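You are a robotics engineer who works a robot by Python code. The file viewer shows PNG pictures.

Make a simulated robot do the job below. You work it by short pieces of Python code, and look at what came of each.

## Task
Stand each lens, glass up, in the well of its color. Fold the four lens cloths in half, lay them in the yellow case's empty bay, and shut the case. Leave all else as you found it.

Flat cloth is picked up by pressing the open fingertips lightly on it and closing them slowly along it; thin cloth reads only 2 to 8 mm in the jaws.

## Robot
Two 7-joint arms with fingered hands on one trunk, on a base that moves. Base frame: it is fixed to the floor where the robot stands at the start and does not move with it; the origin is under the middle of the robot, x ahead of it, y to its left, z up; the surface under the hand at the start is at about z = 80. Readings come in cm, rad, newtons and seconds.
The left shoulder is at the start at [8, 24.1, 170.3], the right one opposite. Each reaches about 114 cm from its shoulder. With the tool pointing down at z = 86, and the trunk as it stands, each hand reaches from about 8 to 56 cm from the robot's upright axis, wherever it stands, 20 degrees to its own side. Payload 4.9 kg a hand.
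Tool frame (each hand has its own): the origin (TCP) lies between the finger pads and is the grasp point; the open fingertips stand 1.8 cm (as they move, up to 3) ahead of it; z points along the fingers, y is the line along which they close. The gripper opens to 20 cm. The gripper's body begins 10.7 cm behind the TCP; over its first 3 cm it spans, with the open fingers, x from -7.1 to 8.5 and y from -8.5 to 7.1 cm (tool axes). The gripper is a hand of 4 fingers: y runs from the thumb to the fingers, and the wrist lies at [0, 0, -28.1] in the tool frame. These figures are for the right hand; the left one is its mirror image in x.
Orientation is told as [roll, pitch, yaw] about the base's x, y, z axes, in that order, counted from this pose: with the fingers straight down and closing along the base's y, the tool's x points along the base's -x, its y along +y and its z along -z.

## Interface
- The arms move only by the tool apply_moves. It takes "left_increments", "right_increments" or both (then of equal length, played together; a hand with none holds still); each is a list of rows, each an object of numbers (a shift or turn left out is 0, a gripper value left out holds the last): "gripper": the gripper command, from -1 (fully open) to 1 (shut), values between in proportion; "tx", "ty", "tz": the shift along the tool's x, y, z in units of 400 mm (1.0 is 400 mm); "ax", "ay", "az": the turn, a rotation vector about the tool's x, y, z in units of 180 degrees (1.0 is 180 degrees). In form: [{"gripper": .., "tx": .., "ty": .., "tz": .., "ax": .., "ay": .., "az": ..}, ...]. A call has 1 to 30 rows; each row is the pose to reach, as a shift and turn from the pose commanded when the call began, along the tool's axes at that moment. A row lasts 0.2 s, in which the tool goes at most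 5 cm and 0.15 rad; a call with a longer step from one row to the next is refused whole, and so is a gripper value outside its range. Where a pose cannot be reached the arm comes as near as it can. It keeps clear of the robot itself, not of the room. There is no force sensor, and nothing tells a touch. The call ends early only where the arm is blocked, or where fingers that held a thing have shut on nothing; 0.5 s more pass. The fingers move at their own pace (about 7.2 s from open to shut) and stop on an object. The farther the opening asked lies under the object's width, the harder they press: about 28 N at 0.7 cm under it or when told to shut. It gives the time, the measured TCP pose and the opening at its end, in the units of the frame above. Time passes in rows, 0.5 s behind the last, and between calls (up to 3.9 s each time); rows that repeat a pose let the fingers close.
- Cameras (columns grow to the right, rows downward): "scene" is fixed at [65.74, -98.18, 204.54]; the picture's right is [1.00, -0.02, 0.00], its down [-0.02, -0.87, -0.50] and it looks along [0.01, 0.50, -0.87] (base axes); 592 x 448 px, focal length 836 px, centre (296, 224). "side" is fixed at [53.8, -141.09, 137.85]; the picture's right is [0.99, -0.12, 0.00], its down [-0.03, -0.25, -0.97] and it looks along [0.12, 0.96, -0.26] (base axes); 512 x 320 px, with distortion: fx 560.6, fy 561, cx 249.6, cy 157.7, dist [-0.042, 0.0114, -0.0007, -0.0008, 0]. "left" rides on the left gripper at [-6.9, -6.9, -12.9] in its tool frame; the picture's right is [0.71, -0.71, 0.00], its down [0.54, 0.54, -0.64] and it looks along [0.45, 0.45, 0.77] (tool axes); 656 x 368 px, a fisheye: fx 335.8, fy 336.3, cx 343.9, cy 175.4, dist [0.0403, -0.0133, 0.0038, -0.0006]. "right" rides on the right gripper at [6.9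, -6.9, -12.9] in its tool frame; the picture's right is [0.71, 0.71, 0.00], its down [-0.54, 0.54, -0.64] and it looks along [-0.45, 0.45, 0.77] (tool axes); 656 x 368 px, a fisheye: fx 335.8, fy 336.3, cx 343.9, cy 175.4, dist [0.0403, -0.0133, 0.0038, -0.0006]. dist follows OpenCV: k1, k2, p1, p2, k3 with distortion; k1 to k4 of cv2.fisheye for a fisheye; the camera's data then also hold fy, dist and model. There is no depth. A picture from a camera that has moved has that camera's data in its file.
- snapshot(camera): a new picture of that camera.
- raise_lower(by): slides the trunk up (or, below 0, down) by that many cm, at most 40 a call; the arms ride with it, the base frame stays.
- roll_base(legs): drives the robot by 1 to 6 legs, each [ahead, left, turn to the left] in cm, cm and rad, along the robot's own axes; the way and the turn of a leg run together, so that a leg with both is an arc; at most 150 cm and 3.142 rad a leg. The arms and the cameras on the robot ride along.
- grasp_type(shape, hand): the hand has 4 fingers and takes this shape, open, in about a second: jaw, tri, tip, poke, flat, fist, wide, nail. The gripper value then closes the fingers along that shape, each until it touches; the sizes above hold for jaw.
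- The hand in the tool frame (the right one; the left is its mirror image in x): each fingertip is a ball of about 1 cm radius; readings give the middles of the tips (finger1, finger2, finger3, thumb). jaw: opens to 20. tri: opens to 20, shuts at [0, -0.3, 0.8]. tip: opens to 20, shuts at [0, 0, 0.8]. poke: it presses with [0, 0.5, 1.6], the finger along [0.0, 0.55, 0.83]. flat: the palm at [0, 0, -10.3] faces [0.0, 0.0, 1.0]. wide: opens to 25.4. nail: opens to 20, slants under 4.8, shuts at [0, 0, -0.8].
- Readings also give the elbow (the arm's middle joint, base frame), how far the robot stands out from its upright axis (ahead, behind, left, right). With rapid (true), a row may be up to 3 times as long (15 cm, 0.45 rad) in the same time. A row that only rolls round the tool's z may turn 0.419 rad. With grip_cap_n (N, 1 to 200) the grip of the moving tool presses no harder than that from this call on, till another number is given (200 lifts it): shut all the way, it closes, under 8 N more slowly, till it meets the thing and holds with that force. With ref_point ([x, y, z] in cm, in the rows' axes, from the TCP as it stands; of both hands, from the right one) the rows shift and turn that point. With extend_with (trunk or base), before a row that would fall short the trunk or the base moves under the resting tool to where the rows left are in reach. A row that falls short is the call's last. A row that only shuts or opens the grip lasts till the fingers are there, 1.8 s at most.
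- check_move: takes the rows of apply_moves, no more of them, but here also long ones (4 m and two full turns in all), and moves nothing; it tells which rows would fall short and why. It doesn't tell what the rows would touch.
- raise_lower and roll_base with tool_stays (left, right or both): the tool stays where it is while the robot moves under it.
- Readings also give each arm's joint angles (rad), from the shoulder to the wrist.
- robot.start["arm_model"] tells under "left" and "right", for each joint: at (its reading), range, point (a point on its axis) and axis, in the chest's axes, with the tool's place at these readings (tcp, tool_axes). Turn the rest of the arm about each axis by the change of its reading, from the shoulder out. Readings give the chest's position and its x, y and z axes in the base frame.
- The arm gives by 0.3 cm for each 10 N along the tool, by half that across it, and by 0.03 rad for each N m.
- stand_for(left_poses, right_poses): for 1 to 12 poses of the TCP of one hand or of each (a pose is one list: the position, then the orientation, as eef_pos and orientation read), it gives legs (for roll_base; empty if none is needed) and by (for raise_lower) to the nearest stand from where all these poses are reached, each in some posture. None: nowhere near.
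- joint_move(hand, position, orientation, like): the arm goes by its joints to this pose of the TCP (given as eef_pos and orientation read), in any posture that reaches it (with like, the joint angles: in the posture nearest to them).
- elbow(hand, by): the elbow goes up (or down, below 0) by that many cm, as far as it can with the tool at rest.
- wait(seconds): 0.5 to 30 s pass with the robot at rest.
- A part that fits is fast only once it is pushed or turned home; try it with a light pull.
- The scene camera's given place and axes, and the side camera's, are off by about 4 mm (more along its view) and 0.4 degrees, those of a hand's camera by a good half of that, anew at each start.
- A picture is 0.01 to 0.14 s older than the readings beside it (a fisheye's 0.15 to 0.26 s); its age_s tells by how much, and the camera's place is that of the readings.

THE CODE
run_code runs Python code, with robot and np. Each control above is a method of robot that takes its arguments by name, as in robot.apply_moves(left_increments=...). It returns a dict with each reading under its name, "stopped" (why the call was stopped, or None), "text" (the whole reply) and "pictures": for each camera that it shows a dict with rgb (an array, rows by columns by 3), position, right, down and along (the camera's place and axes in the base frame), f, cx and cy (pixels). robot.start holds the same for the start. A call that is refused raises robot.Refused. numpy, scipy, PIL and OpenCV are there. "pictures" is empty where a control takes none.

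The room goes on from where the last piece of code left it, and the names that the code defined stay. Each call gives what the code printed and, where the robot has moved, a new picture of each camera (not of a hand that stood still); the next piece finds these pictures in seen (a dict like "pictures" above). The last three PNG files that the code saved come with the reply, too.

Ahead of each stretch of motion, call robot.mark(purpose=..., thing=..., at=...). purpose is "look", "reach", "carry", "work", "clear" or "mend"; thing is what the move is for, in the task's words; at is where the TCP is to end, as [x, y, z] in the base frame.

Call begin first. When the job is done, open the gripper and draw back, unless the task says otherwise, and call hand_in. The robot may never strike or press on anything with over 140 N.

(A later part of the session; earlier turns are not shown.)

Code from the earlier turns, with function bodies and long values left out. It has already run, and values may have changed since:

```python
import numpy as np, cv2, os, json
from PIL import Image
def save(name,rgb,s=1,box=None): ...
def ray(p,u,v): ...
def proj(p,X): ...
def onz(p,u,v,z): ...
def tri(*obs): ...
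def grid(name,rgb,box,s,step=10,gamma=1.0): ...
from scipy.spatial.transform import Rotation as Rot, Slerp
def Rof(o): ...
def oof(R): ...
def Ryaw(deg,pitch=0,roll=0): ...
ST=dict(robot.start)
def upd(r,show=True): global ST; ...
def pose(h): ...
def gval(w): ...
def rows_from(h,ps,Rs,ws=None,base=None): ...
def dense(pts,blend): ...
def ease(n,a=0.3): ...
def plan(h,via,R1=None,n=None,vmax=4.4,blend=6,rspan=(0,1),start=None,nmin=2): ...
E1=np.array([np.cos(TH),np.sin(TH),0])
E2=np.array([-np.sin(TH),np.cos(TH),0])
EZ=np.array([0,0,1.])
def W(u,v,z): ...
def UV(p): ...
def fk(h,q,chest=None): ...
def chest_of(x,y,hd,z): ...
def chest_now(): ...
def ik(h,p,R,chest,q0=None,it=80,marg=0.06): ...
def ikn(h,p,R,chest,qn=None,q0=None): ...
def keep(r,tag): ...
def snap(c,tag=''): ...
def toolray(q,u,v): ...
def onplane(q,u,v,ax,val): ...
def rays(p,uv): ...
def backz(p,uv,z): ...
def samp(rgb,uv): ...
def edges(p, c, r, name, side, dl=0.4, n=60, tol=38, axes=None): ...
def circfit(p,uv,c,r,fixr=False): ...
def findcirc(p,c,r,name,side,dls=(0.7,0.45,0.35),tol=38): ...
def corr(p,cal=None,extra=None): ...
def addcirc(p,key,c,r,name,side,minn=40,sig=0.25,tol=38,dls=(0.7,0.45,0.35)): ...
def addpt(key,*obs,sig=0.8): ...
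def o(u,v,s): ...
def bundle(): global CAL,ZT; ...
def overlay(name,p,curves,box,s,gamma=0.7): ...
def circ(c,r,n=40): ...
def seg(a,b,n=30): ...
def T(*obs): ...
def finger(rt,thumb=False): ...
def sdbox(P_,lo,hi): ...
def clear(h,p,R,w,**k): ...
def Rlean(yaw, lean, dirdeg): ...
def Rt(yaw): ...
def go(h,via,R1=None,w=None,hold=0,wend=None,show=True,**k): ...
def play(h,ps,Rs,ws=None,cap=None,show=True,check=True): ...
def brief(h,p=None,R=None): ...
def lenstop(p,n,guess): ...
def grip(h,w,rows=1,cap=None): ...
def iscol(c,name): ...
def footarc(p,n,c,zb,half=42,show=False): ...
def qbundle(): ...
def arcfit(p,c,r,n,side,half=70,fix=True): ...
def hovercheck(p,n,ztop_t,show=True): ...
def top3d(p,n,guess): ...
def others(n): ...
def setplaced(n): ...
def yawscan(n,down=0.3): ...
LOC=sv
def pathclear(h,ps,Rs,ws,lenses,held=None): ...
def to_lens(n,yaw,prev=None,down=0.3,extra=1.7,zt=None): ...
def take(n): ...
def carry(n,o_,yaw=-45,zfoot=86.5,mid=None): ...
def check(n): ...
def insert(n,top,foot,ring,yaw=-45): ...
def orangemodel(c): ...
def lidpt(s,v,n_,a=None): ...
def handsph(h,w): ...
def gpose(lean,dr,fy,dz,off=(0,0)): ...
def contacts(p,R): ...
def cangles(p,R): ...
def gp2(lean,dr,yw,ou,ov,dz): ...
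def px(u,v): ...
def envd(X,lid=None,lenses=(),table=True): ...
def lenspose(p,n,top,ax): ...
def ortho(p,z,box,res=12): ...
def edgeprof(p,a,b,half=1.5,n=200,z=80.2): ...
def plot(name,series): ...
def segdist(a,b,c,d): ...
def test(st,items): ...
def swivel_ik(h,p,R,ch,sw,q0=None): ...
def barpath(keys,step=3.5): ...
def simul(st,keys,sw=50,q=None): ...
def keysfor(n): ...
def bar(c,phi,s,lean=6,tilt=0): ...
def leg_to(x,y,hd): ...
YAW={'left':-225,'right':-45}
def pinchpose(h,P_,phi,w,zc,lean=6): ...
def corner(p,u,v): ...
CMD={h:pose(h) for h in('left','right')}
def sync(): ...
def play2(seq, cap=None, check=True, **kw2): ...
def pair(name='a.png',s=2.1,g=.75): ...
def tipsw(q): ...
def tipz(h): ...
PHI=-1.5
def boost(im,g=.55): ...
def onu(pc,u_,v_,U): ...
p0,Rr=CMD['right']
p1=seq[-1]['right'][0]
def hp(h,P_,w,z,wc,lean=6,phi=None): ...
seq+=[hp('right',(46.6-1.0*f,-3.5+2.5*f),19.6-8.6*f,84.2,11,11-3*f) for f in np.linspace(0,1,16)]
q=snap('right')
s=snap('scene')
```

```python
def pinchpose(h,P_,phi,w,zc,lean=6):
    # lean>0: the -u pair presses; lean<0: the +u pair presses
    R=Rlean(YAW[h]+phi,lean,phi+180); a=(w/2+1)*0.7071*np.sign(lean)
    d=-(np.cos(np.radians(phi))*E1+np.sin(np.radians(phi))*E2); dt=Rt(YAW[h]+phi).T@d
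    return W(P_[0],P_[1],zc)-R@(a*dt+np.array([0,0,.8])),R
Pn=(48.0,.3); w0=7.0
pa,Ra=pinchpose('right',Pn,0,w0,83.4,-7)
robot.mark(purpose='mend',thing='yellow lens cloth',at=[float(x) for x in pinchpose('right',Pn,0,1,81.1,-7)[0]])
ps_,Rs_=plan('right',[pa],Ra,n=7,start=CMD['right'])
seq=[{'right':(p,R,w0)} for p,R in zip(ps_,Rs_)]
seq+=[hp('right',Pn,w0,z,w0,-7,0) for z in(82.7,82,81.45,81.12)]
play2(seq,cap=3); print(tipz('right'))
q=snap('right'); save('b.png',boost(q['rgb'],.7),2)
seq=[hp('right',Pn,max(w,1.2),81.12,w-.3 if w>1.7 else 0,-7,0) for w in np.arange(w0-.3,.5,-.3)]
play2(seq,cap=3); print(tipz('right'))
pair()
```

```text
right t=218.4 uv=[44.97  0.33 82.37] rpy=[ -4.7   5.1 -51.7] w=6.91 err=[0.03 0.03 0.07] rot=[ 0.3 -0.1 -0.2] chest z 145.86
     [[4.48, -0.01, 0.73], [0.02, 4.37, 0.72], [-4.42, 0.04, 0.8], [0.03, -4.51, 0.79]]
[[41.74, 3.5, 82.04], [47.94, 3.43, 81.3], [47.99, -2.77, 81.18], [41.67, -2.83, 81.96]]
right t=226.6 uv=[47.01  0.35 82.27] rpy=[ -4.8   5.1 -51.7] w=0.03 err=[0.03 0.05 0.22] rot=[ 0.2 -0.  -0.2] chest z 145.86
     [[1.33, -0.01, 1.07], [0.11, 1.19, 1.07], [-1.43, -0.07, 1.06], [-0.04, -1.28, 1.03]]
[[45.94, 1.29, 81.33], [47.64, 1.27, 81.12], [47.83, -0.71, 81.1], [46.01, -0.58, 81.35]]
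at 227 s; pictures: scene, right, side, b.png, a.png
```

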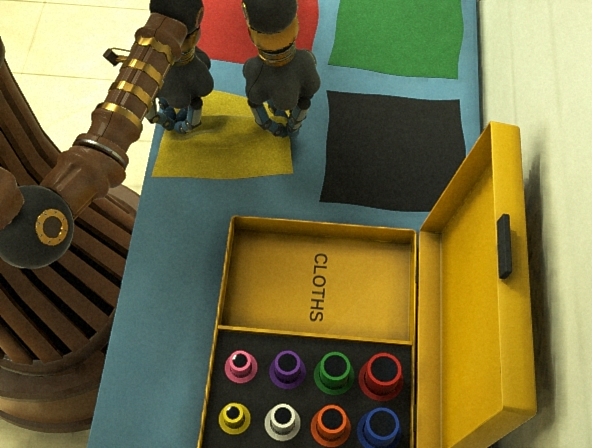

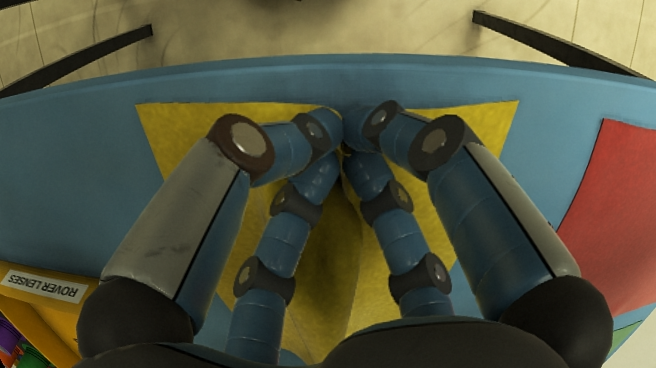

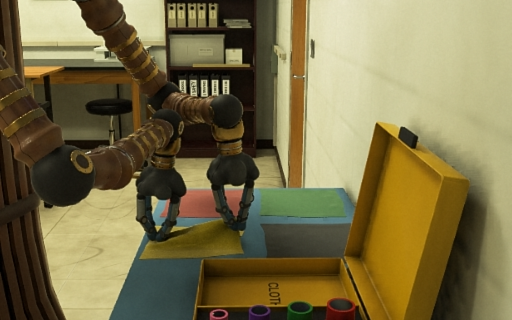

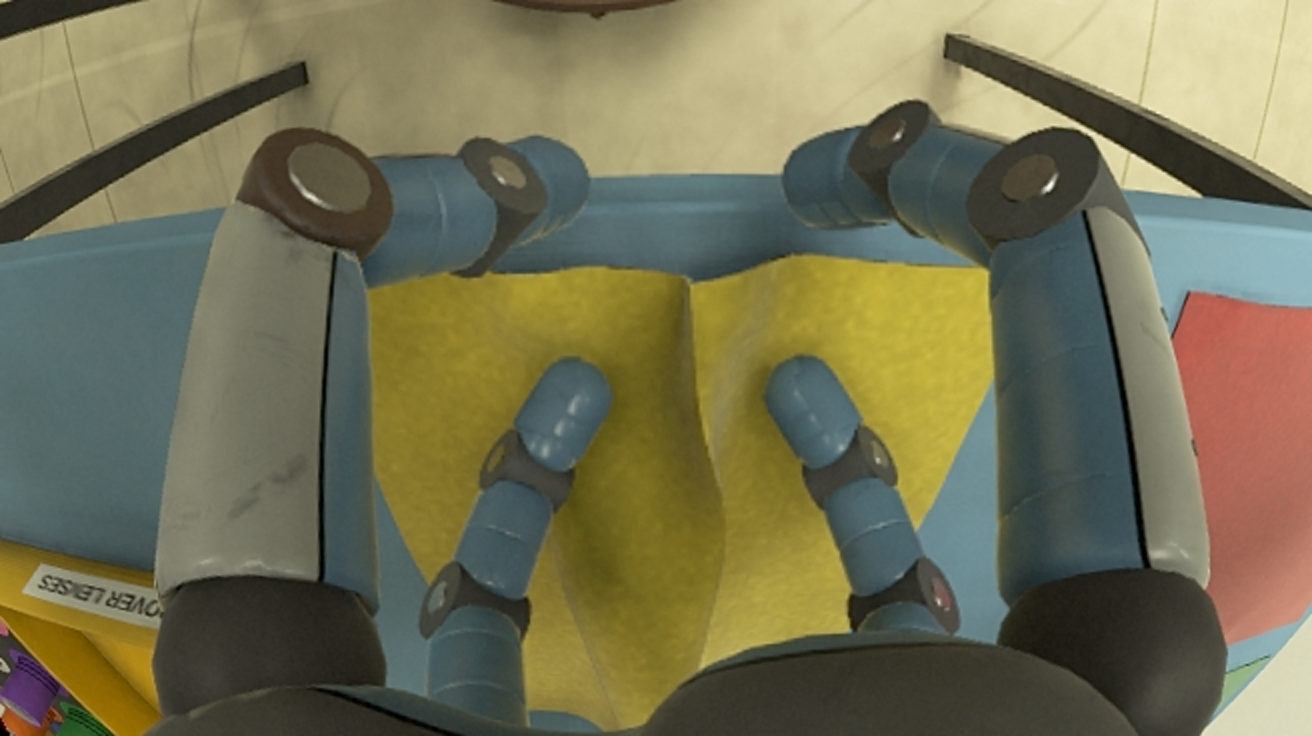

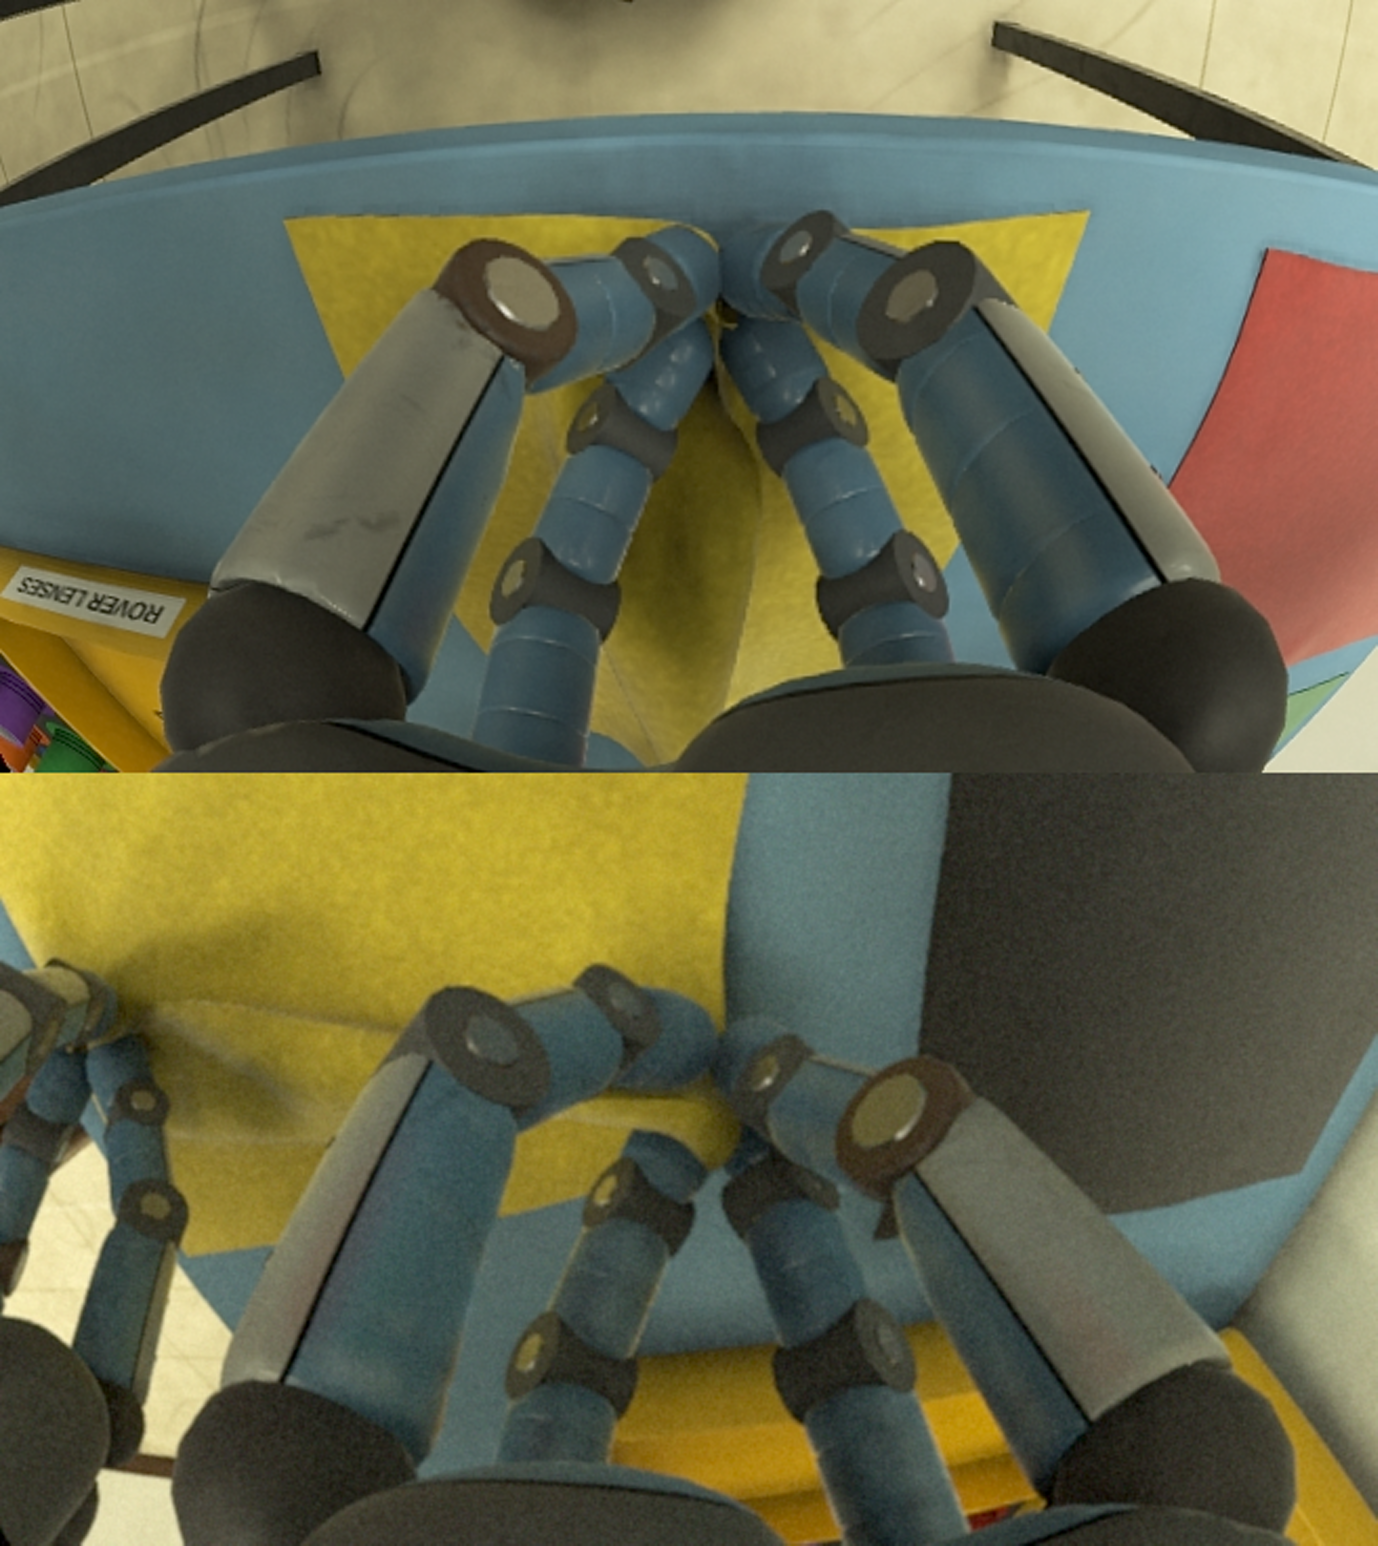

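```python
q=snap('right'); pc=corr(q)
print(UV(onz(pc,*corner(q,136,104),80.3)).round(2),UV(onz(pc,*corner(q,519,100),80.3)).round(2))
save('b.png',boost(q['rgb'],.6),7,(270,80,420,220))
p0,Ra=CMD['right']
robot.mark(purpose='work',thing='yellow lens cloth',at=[float(x) for x in p0+[0,0,12]])
ps_,Rs_=plan('right',[p0+W(0,-.6,4.1)],Rlean(-45,0,180),n=7,start=CMD['right'],rspan=(.2,1))
play2([{'right':(p,R,0)} for p,R in zip(ps_,Rs_)])
pair()
```

```text
[ 44.44 -11.37  80.3 ] [44.61 10.04 80.3 ]
right t=228.3 uv=[46.92 -0.28 86.15] rpy=[ -0.1   0.3 -51.4] w=0.0 err=[-0.05  0.02 -0.  ] rot=[ 0.2  0.3 -0.1] chest z 145.9
     [[1.33, -0.01, 1.07], [0.09, 1.33, 0.99], [-1.25, -0.04, 0.9], [-0.03, -1.18, 0.93]]
at 228 s; pictures: scene, right, side, b.png, a.png
```

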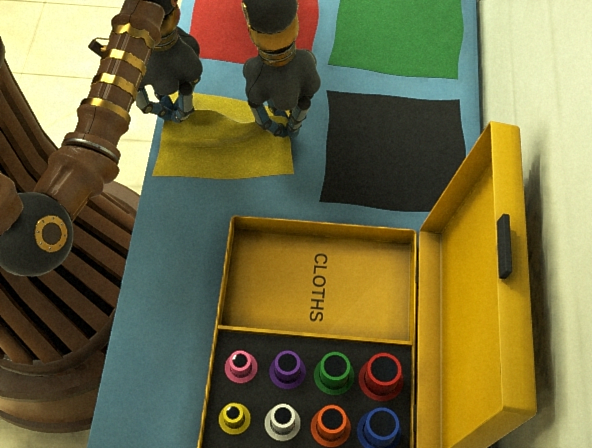

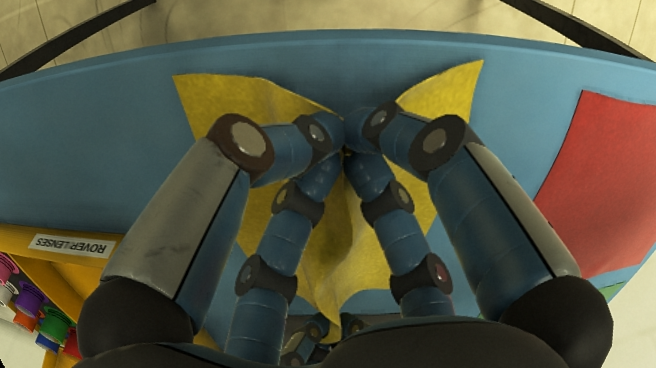

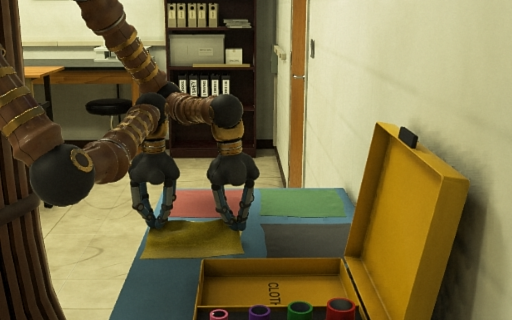

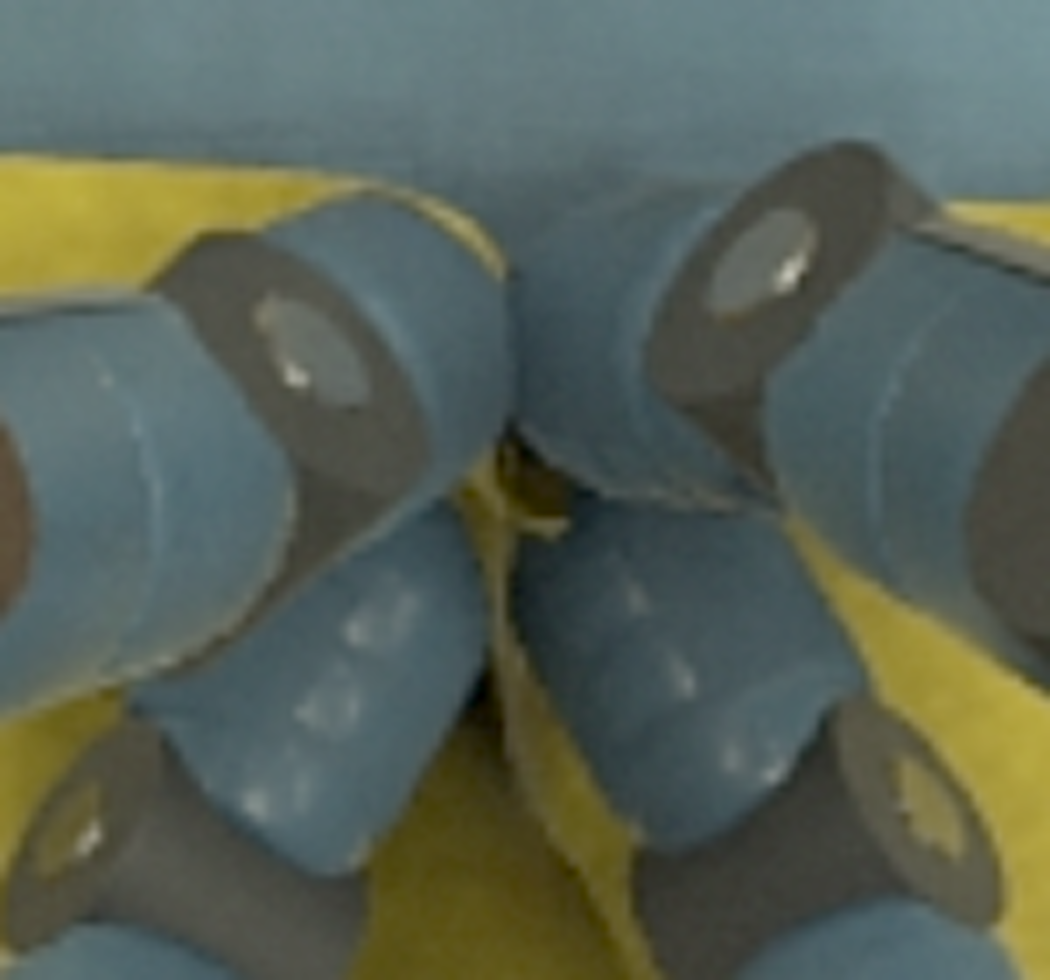

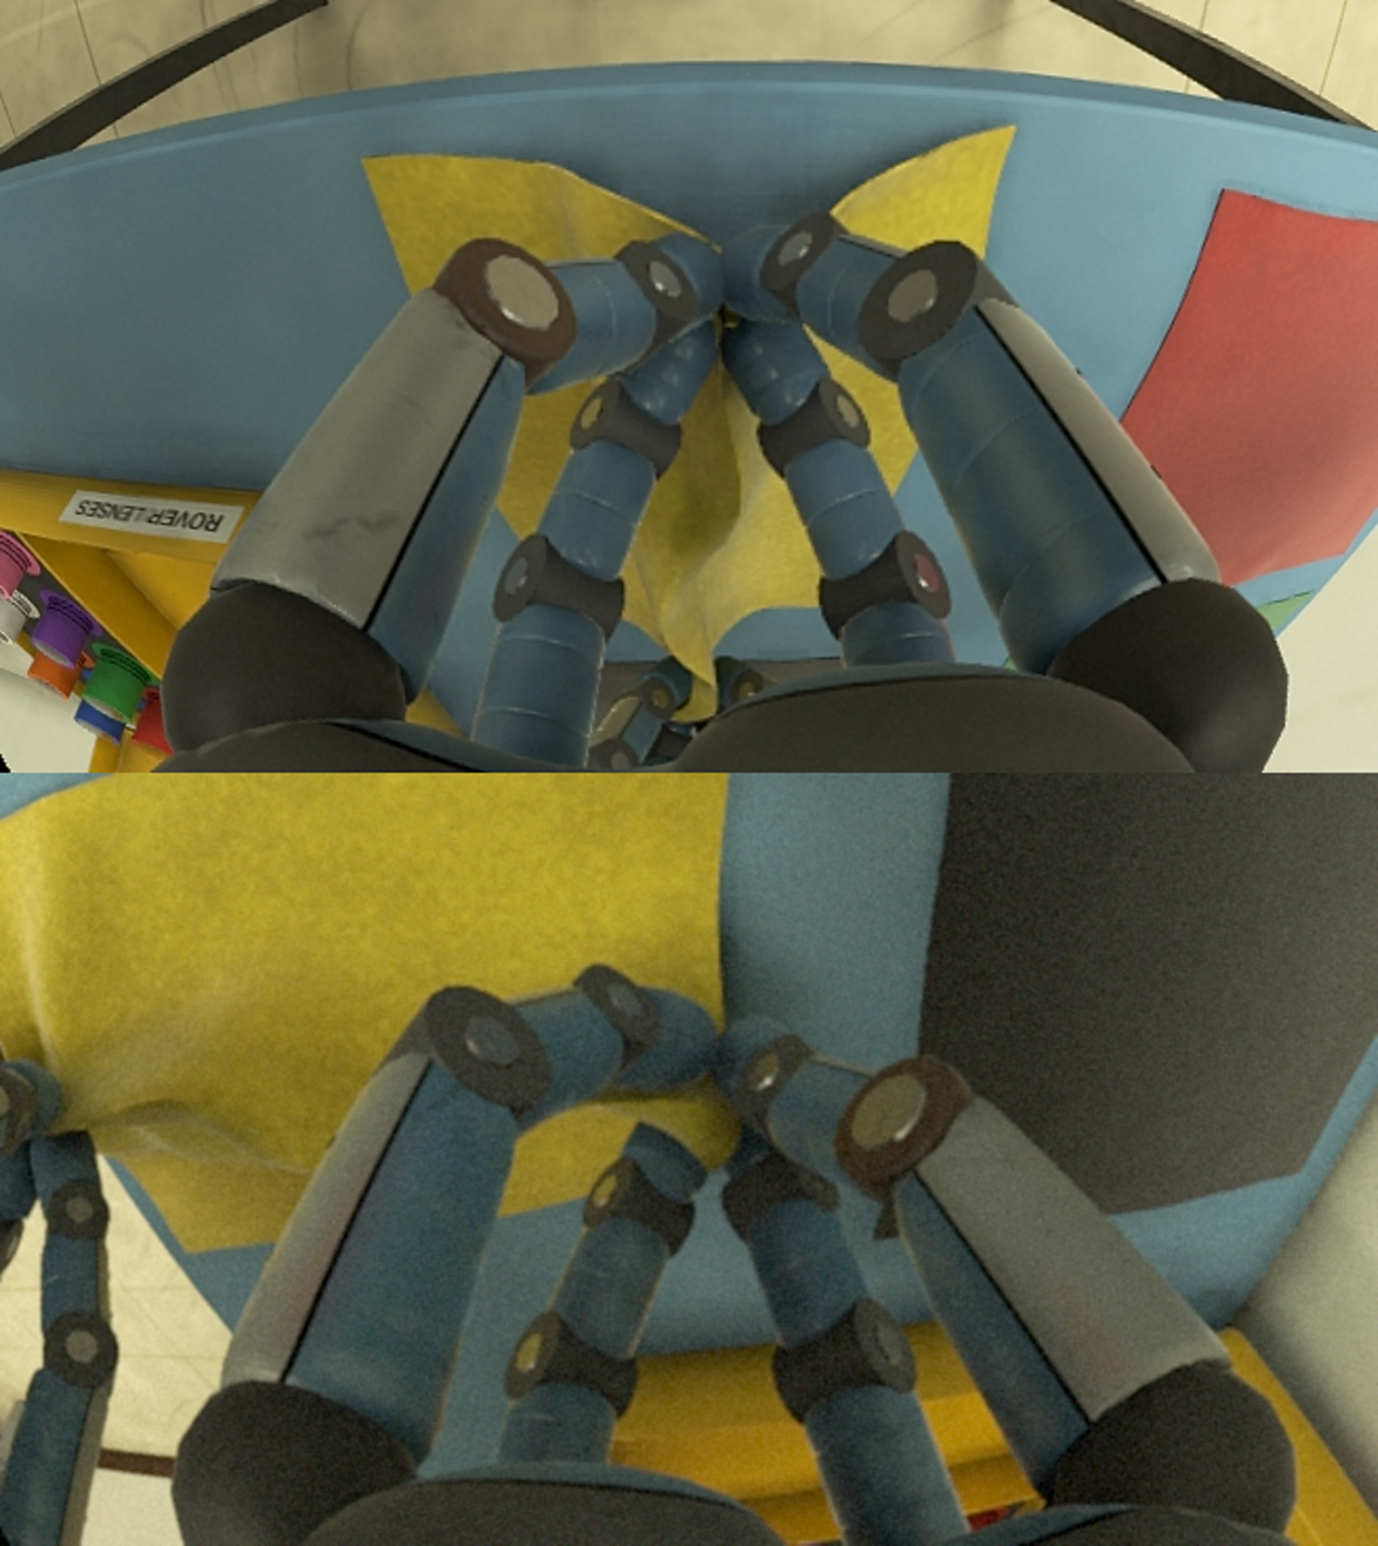

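```python
def plan2(goal,n=None,**k):
    # goal: hand -> (via list, R)
    if n is None: n=max(len(plan(h,goal[h][0],goal[h][1],start=CMD[h],**k)[0]) for h in goal)
    P_={h:plan(h,goal[h][0],goal[h][1],start=CMD[h],n=n,**k) for h in goal}
    return [{h:(P_[h][0][i],P_[h][1][i],goal[h][2] if len(goal[h])>2 else None) for h in goal} for i in range(n)]
def clr2(seq,w=1.0,lenses=None):
    for h in seq[0]: print(h,pathclear(h,[s[h][0] for s in seq],[s[h][1] for s in seq],[w]*len(seq),LOC))
pl,pr=CMD['left'][0],CMD['right'][0]
RLn=Rlean(-225,6,180); RRn=Rlean(-45,3,180)
gl=[pl+W(0,.3,7.5),W(74,-5,94.3)]; gr=[pr+W(0,-.6,9.2),W(53.1,-5,96)]
robot.mark(purpose='work',thing='yellow lens cloth',at=[float(x) for x in gr[-1]])
seq=plan2({'left':(gl,RLn,0),'right':(gr,RRn,0)},n=12,blend=3)
play2(seq)
pair(); save('b.png',boost(snap('side')['rgb'],.7),6,(125,150,305,280))
```

```text
left t=231.4 uv=[73.99 -5.   94.25] rpy=[ -4.1   4.5 128.4] w=0.0 err=[-0.01 -0.   -0.05] rot=[-0.3 -0.1 -0.2] chest z 145.94
     [[-1.83, -0.15, 0.84], [0.0, 1.24, 1.12], [1.08, 0.15, 1.35], [0.1, -0.71, 1.11]]
right t=231.4 uv=[53.13 -4.99 96.03] rpy=[  2.1  -2.1 -51.5] w=0.0 err=[0.03 0.01 0.03] rot=[-0.   0.  -0.2] chest z 145.94
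     [[1.33, -0.01, 1.07], [0.16, 1.2, 1.0], [-1.26, -0.18, 0.95], [-0.03, -1.18, 0.93]]
at 233 s; pictures: scene, right, left, side, a.png, b.png
```

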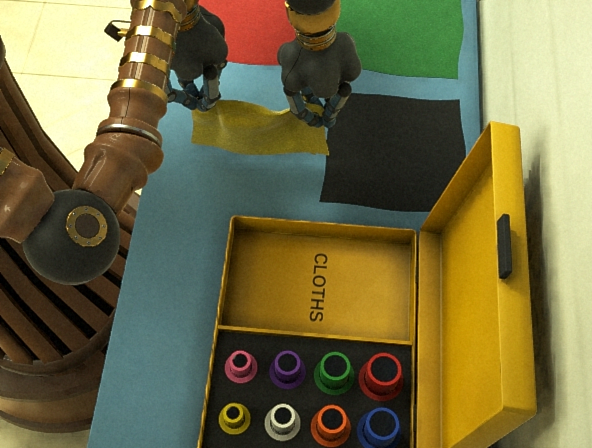

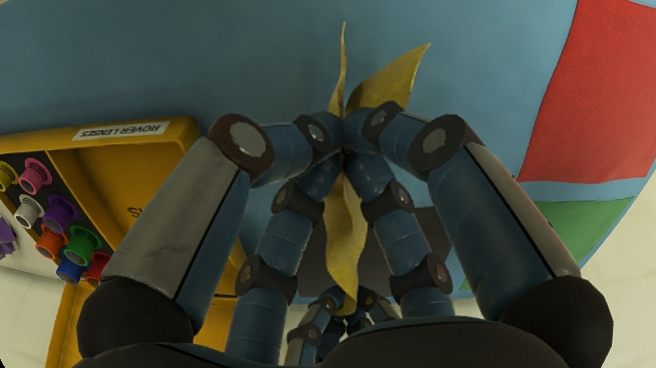

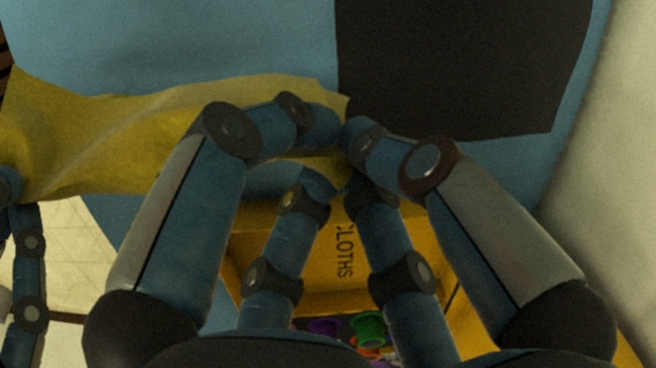

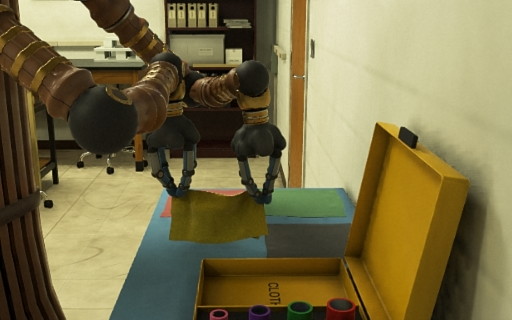

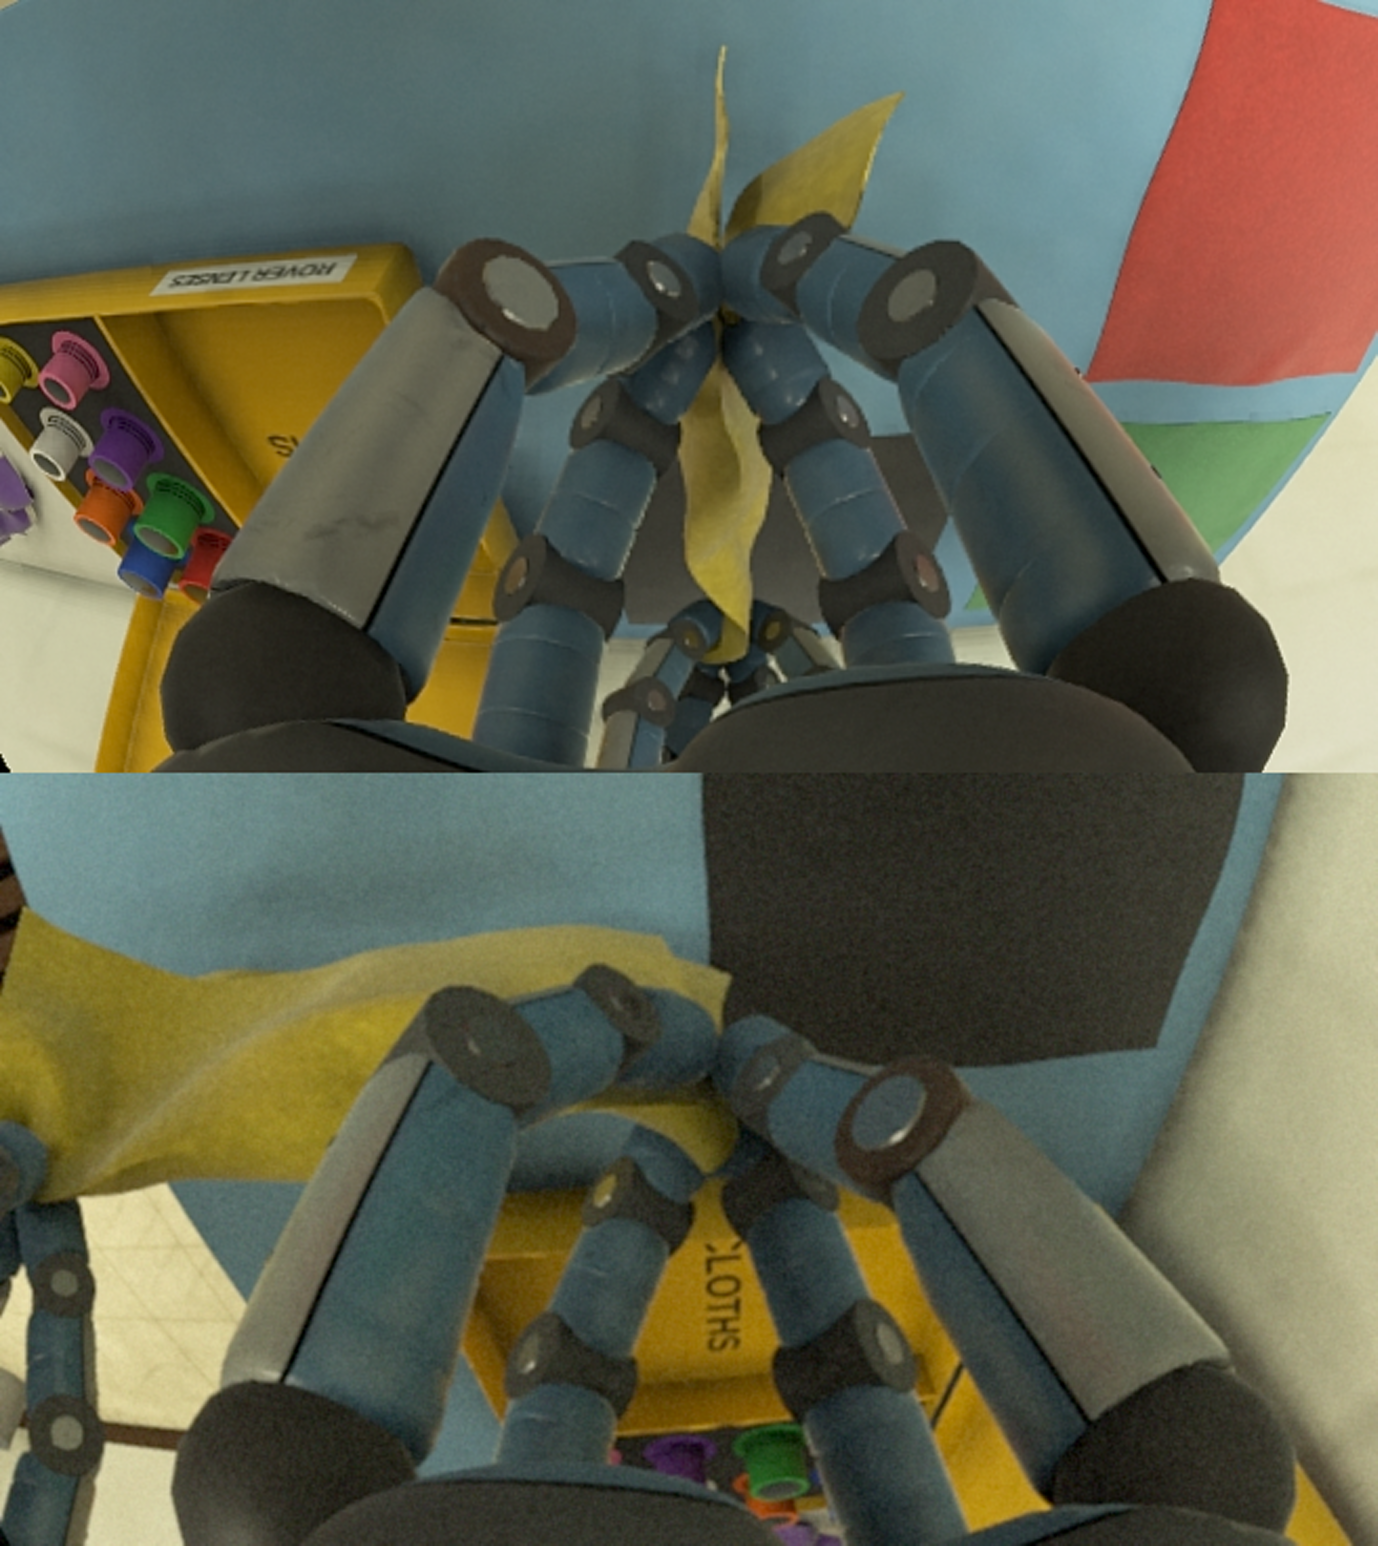

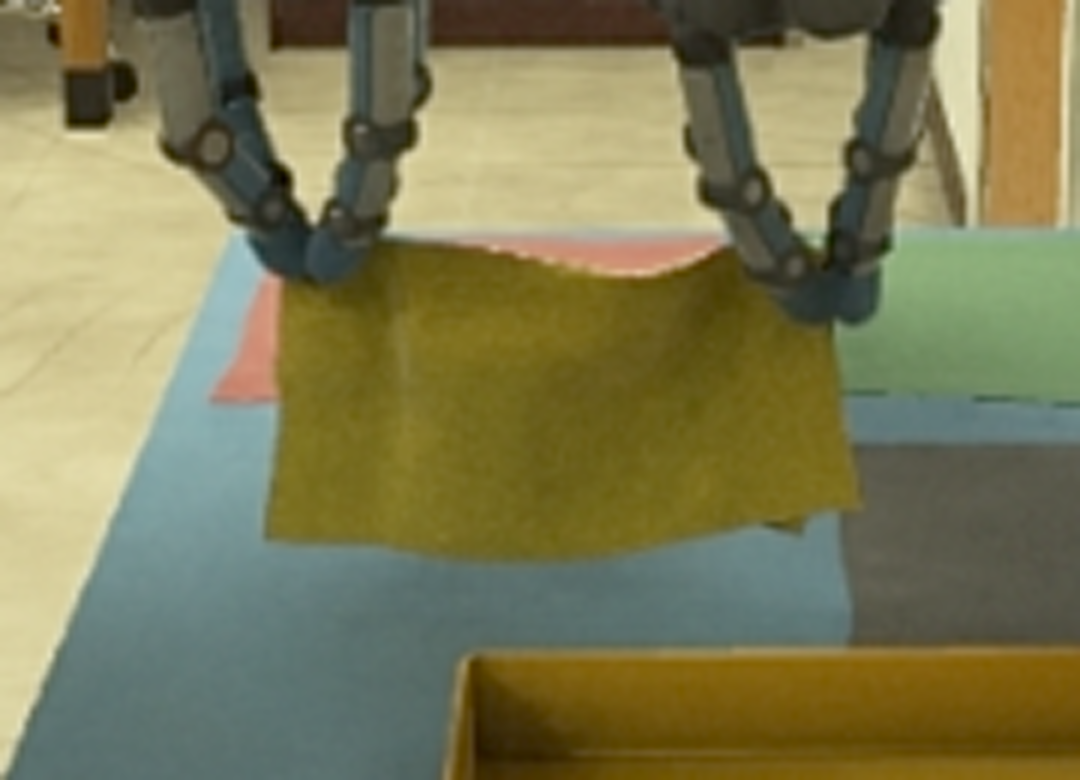

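```python
def onv(p,u_,v_,V):
    o_,d_=ray(corr(p),u_,v_); o_=UV(o_);d_=UV(d_); return (o_+d_*(V-o_[1])/d_[1]).round(2)
D=snap('side')
for a,b in((266,540),(530,562),(861,508),(801,533),(280,285),(380,240),(640,278),(730,248),(835,325)): print(onv(D,125+(a+.5)/6-.5,150+(b+.5)/6-.5,-5))
q=snap('right'); ql=snap('left')
print('near +v corner',T((q,903/2.1,93/2.1),(ql,22/2.1,(907-773)/2.1)),'near -v',T((q,724/2.1,46/2.1),(D,169,239.6)))
print('far corners',T((ql,729/2.1,(975-773)/2.1),(D,268.1,234.3)),T((ql,662/2.1,(938-773)/2.1),(D,258.1,238.4)))
```

```text
[50.72 -5.   82.44]
[61.58 -5.   81.43]
[75.24 -5.   83.79]
[72.78 -5.   82.69]
[51.69 -5.   93.52]
[55.77 -5.   95.43]
[66.21 -5.   93.79]
[69.84 -5.   95.06]
[74.1  -5.   91.77]
near +v corner (array([50.61,  0.94, 87.37]), [0.08, 0.08]) near -v (array([50.73, -4.78, 82.35]), [0.02, 0.02])
far corners (array([75.3 , -6.45, 84.39]), [0.13, 0.13]) (array([72.95, -5.51, 82.91]), [0.18, 0.18])
at 233 s; pictures: none, as the robot has not moved
```

```python
def tiltR(R,deg): return Rot.from_rotvec(E1*np.radians(deg)).as_matrix()@R
print(UV(tiltR(np.eye(3),10)@EZ))
UL,UR=86.0,65.1
def layseq(UL,UR,vl,vr,zl,zr,zf,first=True,n=26):
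    gl=[W(UL,-13,zl),W(UL,vl+9,zl-1),W(UL,vl+5,zl-5.5),W(UL,vl,zf)]
    gr=[W(UR,-14,zr),W(UR,vr+9,zr-1),W(UR,vr+5,zr-5.5),W(UR,vr,zf)]
    return plan2({'left':(gl,tiltR(Rlean(-225,6,180),10),0),'right':(gr,tiltR(Rlean(-45,0,180),10),0)},n=n,blend=[6,3,3],rspan=(.4,1))
seq=layseq(UL,UR,-33.6,-35.3,94.3,96,84.3)
clr2(seq,1.0); clr2(seq[-1:],3.5)
for s_ in seq[::2]: print(UV(s_['left'][0]).round(1),UV(s_['right'][0]).round(1))
kw={h+'_increments':rows_from(h,[s[h][0] for s in seq],[s[h][1] for s in seq],[0]*len(seq),base=CMD[h]) for h in('left','right')}
print(robot.check_move(**kw)['text'])
```

```text
[-4.01024516e-18 -1.73648178e-01  9.84807753e-01]
left (0.86, 'case', 25)
right (0.74, 'case', 25)
left (-0.02, 'case', 0)
right (-0.05, 'case', 0)
[74.3 -5.2 94.3] [53.4 -5.2 96. ]
[75.6 -6.  94.3] [54.7 -6.2 96. ]
[77.8 -7.5 94.3] [57.  -7.9 96. ]
[80.6 -9.4 94.3] [ 59.9 -10.1  96. ]
[ 83.4 -11.7  94.3] [ 62.7 -12.7  96. ]
[ 85.3 -14.8  94.1] [ 64.5 -16.1  95.8]
[ 86.  -18.3  93.8] [ 65.1 -19.9  95.5]
[ 86.  -21.9  93.5] [ 65.1 -23.8  95.2]
[ 86.  -25.2  92.3] [ 65.1 -27.3  93.7]
[ 86.  -27.8  89.7] [ 65.1 -29.9  90.9]
[ 86.  -30.2  87.3] [ 65.1 -32.2  88.1]
[ 86.  -32.2  85.6] [ 65.1 -34.   85.9]
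[ 86.  -33.4  84.5] [ 65.1 -35.1  84.6]
every row is in reach
left fingertips at the last pose, as now bent (base frame): [[80.8, -41.2, 83.6], [80.9, -43.4, 82.9], [82.5, -43.5, 82.9], [82.5, -42.2, 83.4]]
right fingertips at the last pose, as now bent (base frame): [[60.0, -41.0, 83.5], [61.7, -41.2, 83.5], [61.5, -43.1, 83.1], [59.9, -42.8, 83.2]]
at 233 s; pictures: scene, side
```

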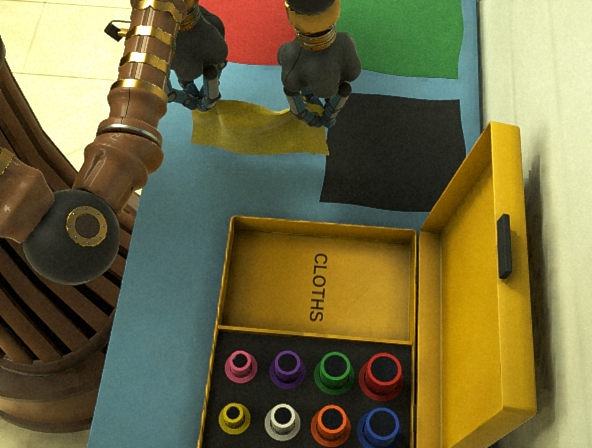

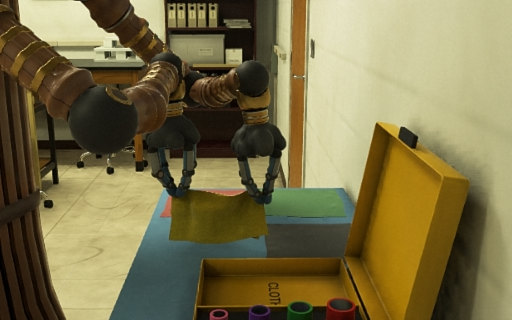

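```python
robot.mark(purpose='carry',thing='yellow lens cloth',at=[float(x) for x in seq[-1]['right'][0]])
play2(seq)
print(ST['left_elbow'],ST['right_elbow'],ST['left_joint angles'],ST['right_joint angles'])
pair()
```

```text
left t=239.0 uv=[ 85.93 -33.65  84.24] rpy=[-11.3  -2.8 128.3] w=0.0 err=[-0.07 -0.05 -0.06] rot=[-0.  -0.  -0.2] chest z 145.92
     [[-1.83, -0.15, 0.84], [0.0, 1.24, 1.12], [1.08, 0.15, 1.35], [0.1, -0.71, 1.11]]
right t=239.0 uv=[ 65.09 -35.24  84.3 ] rpy=[  7.3   7.1 -50.8] w=0.0 err=[-0.01  0.06  0.  ] rot=[ 0.1 -0.1  0. ] chest z 145.92
     [[1.33, -0.01, 1.07], [0.03, 1.23, 0.98], [-1.26, -0.18, 0.95], [-0.03, -1.18, 0.93]]
[62.0, -10.2, 122.8] [24.6, -67.2, 120.4] [0.017, 1.005, -1.321, 0.838, 0.817, -1.477, -1.199] [0.771, 0.986, -1.829, 1.702, 1.082, -1.312, -0.093]
at 239 s; pictures: scene, right, left, side, a.png
```

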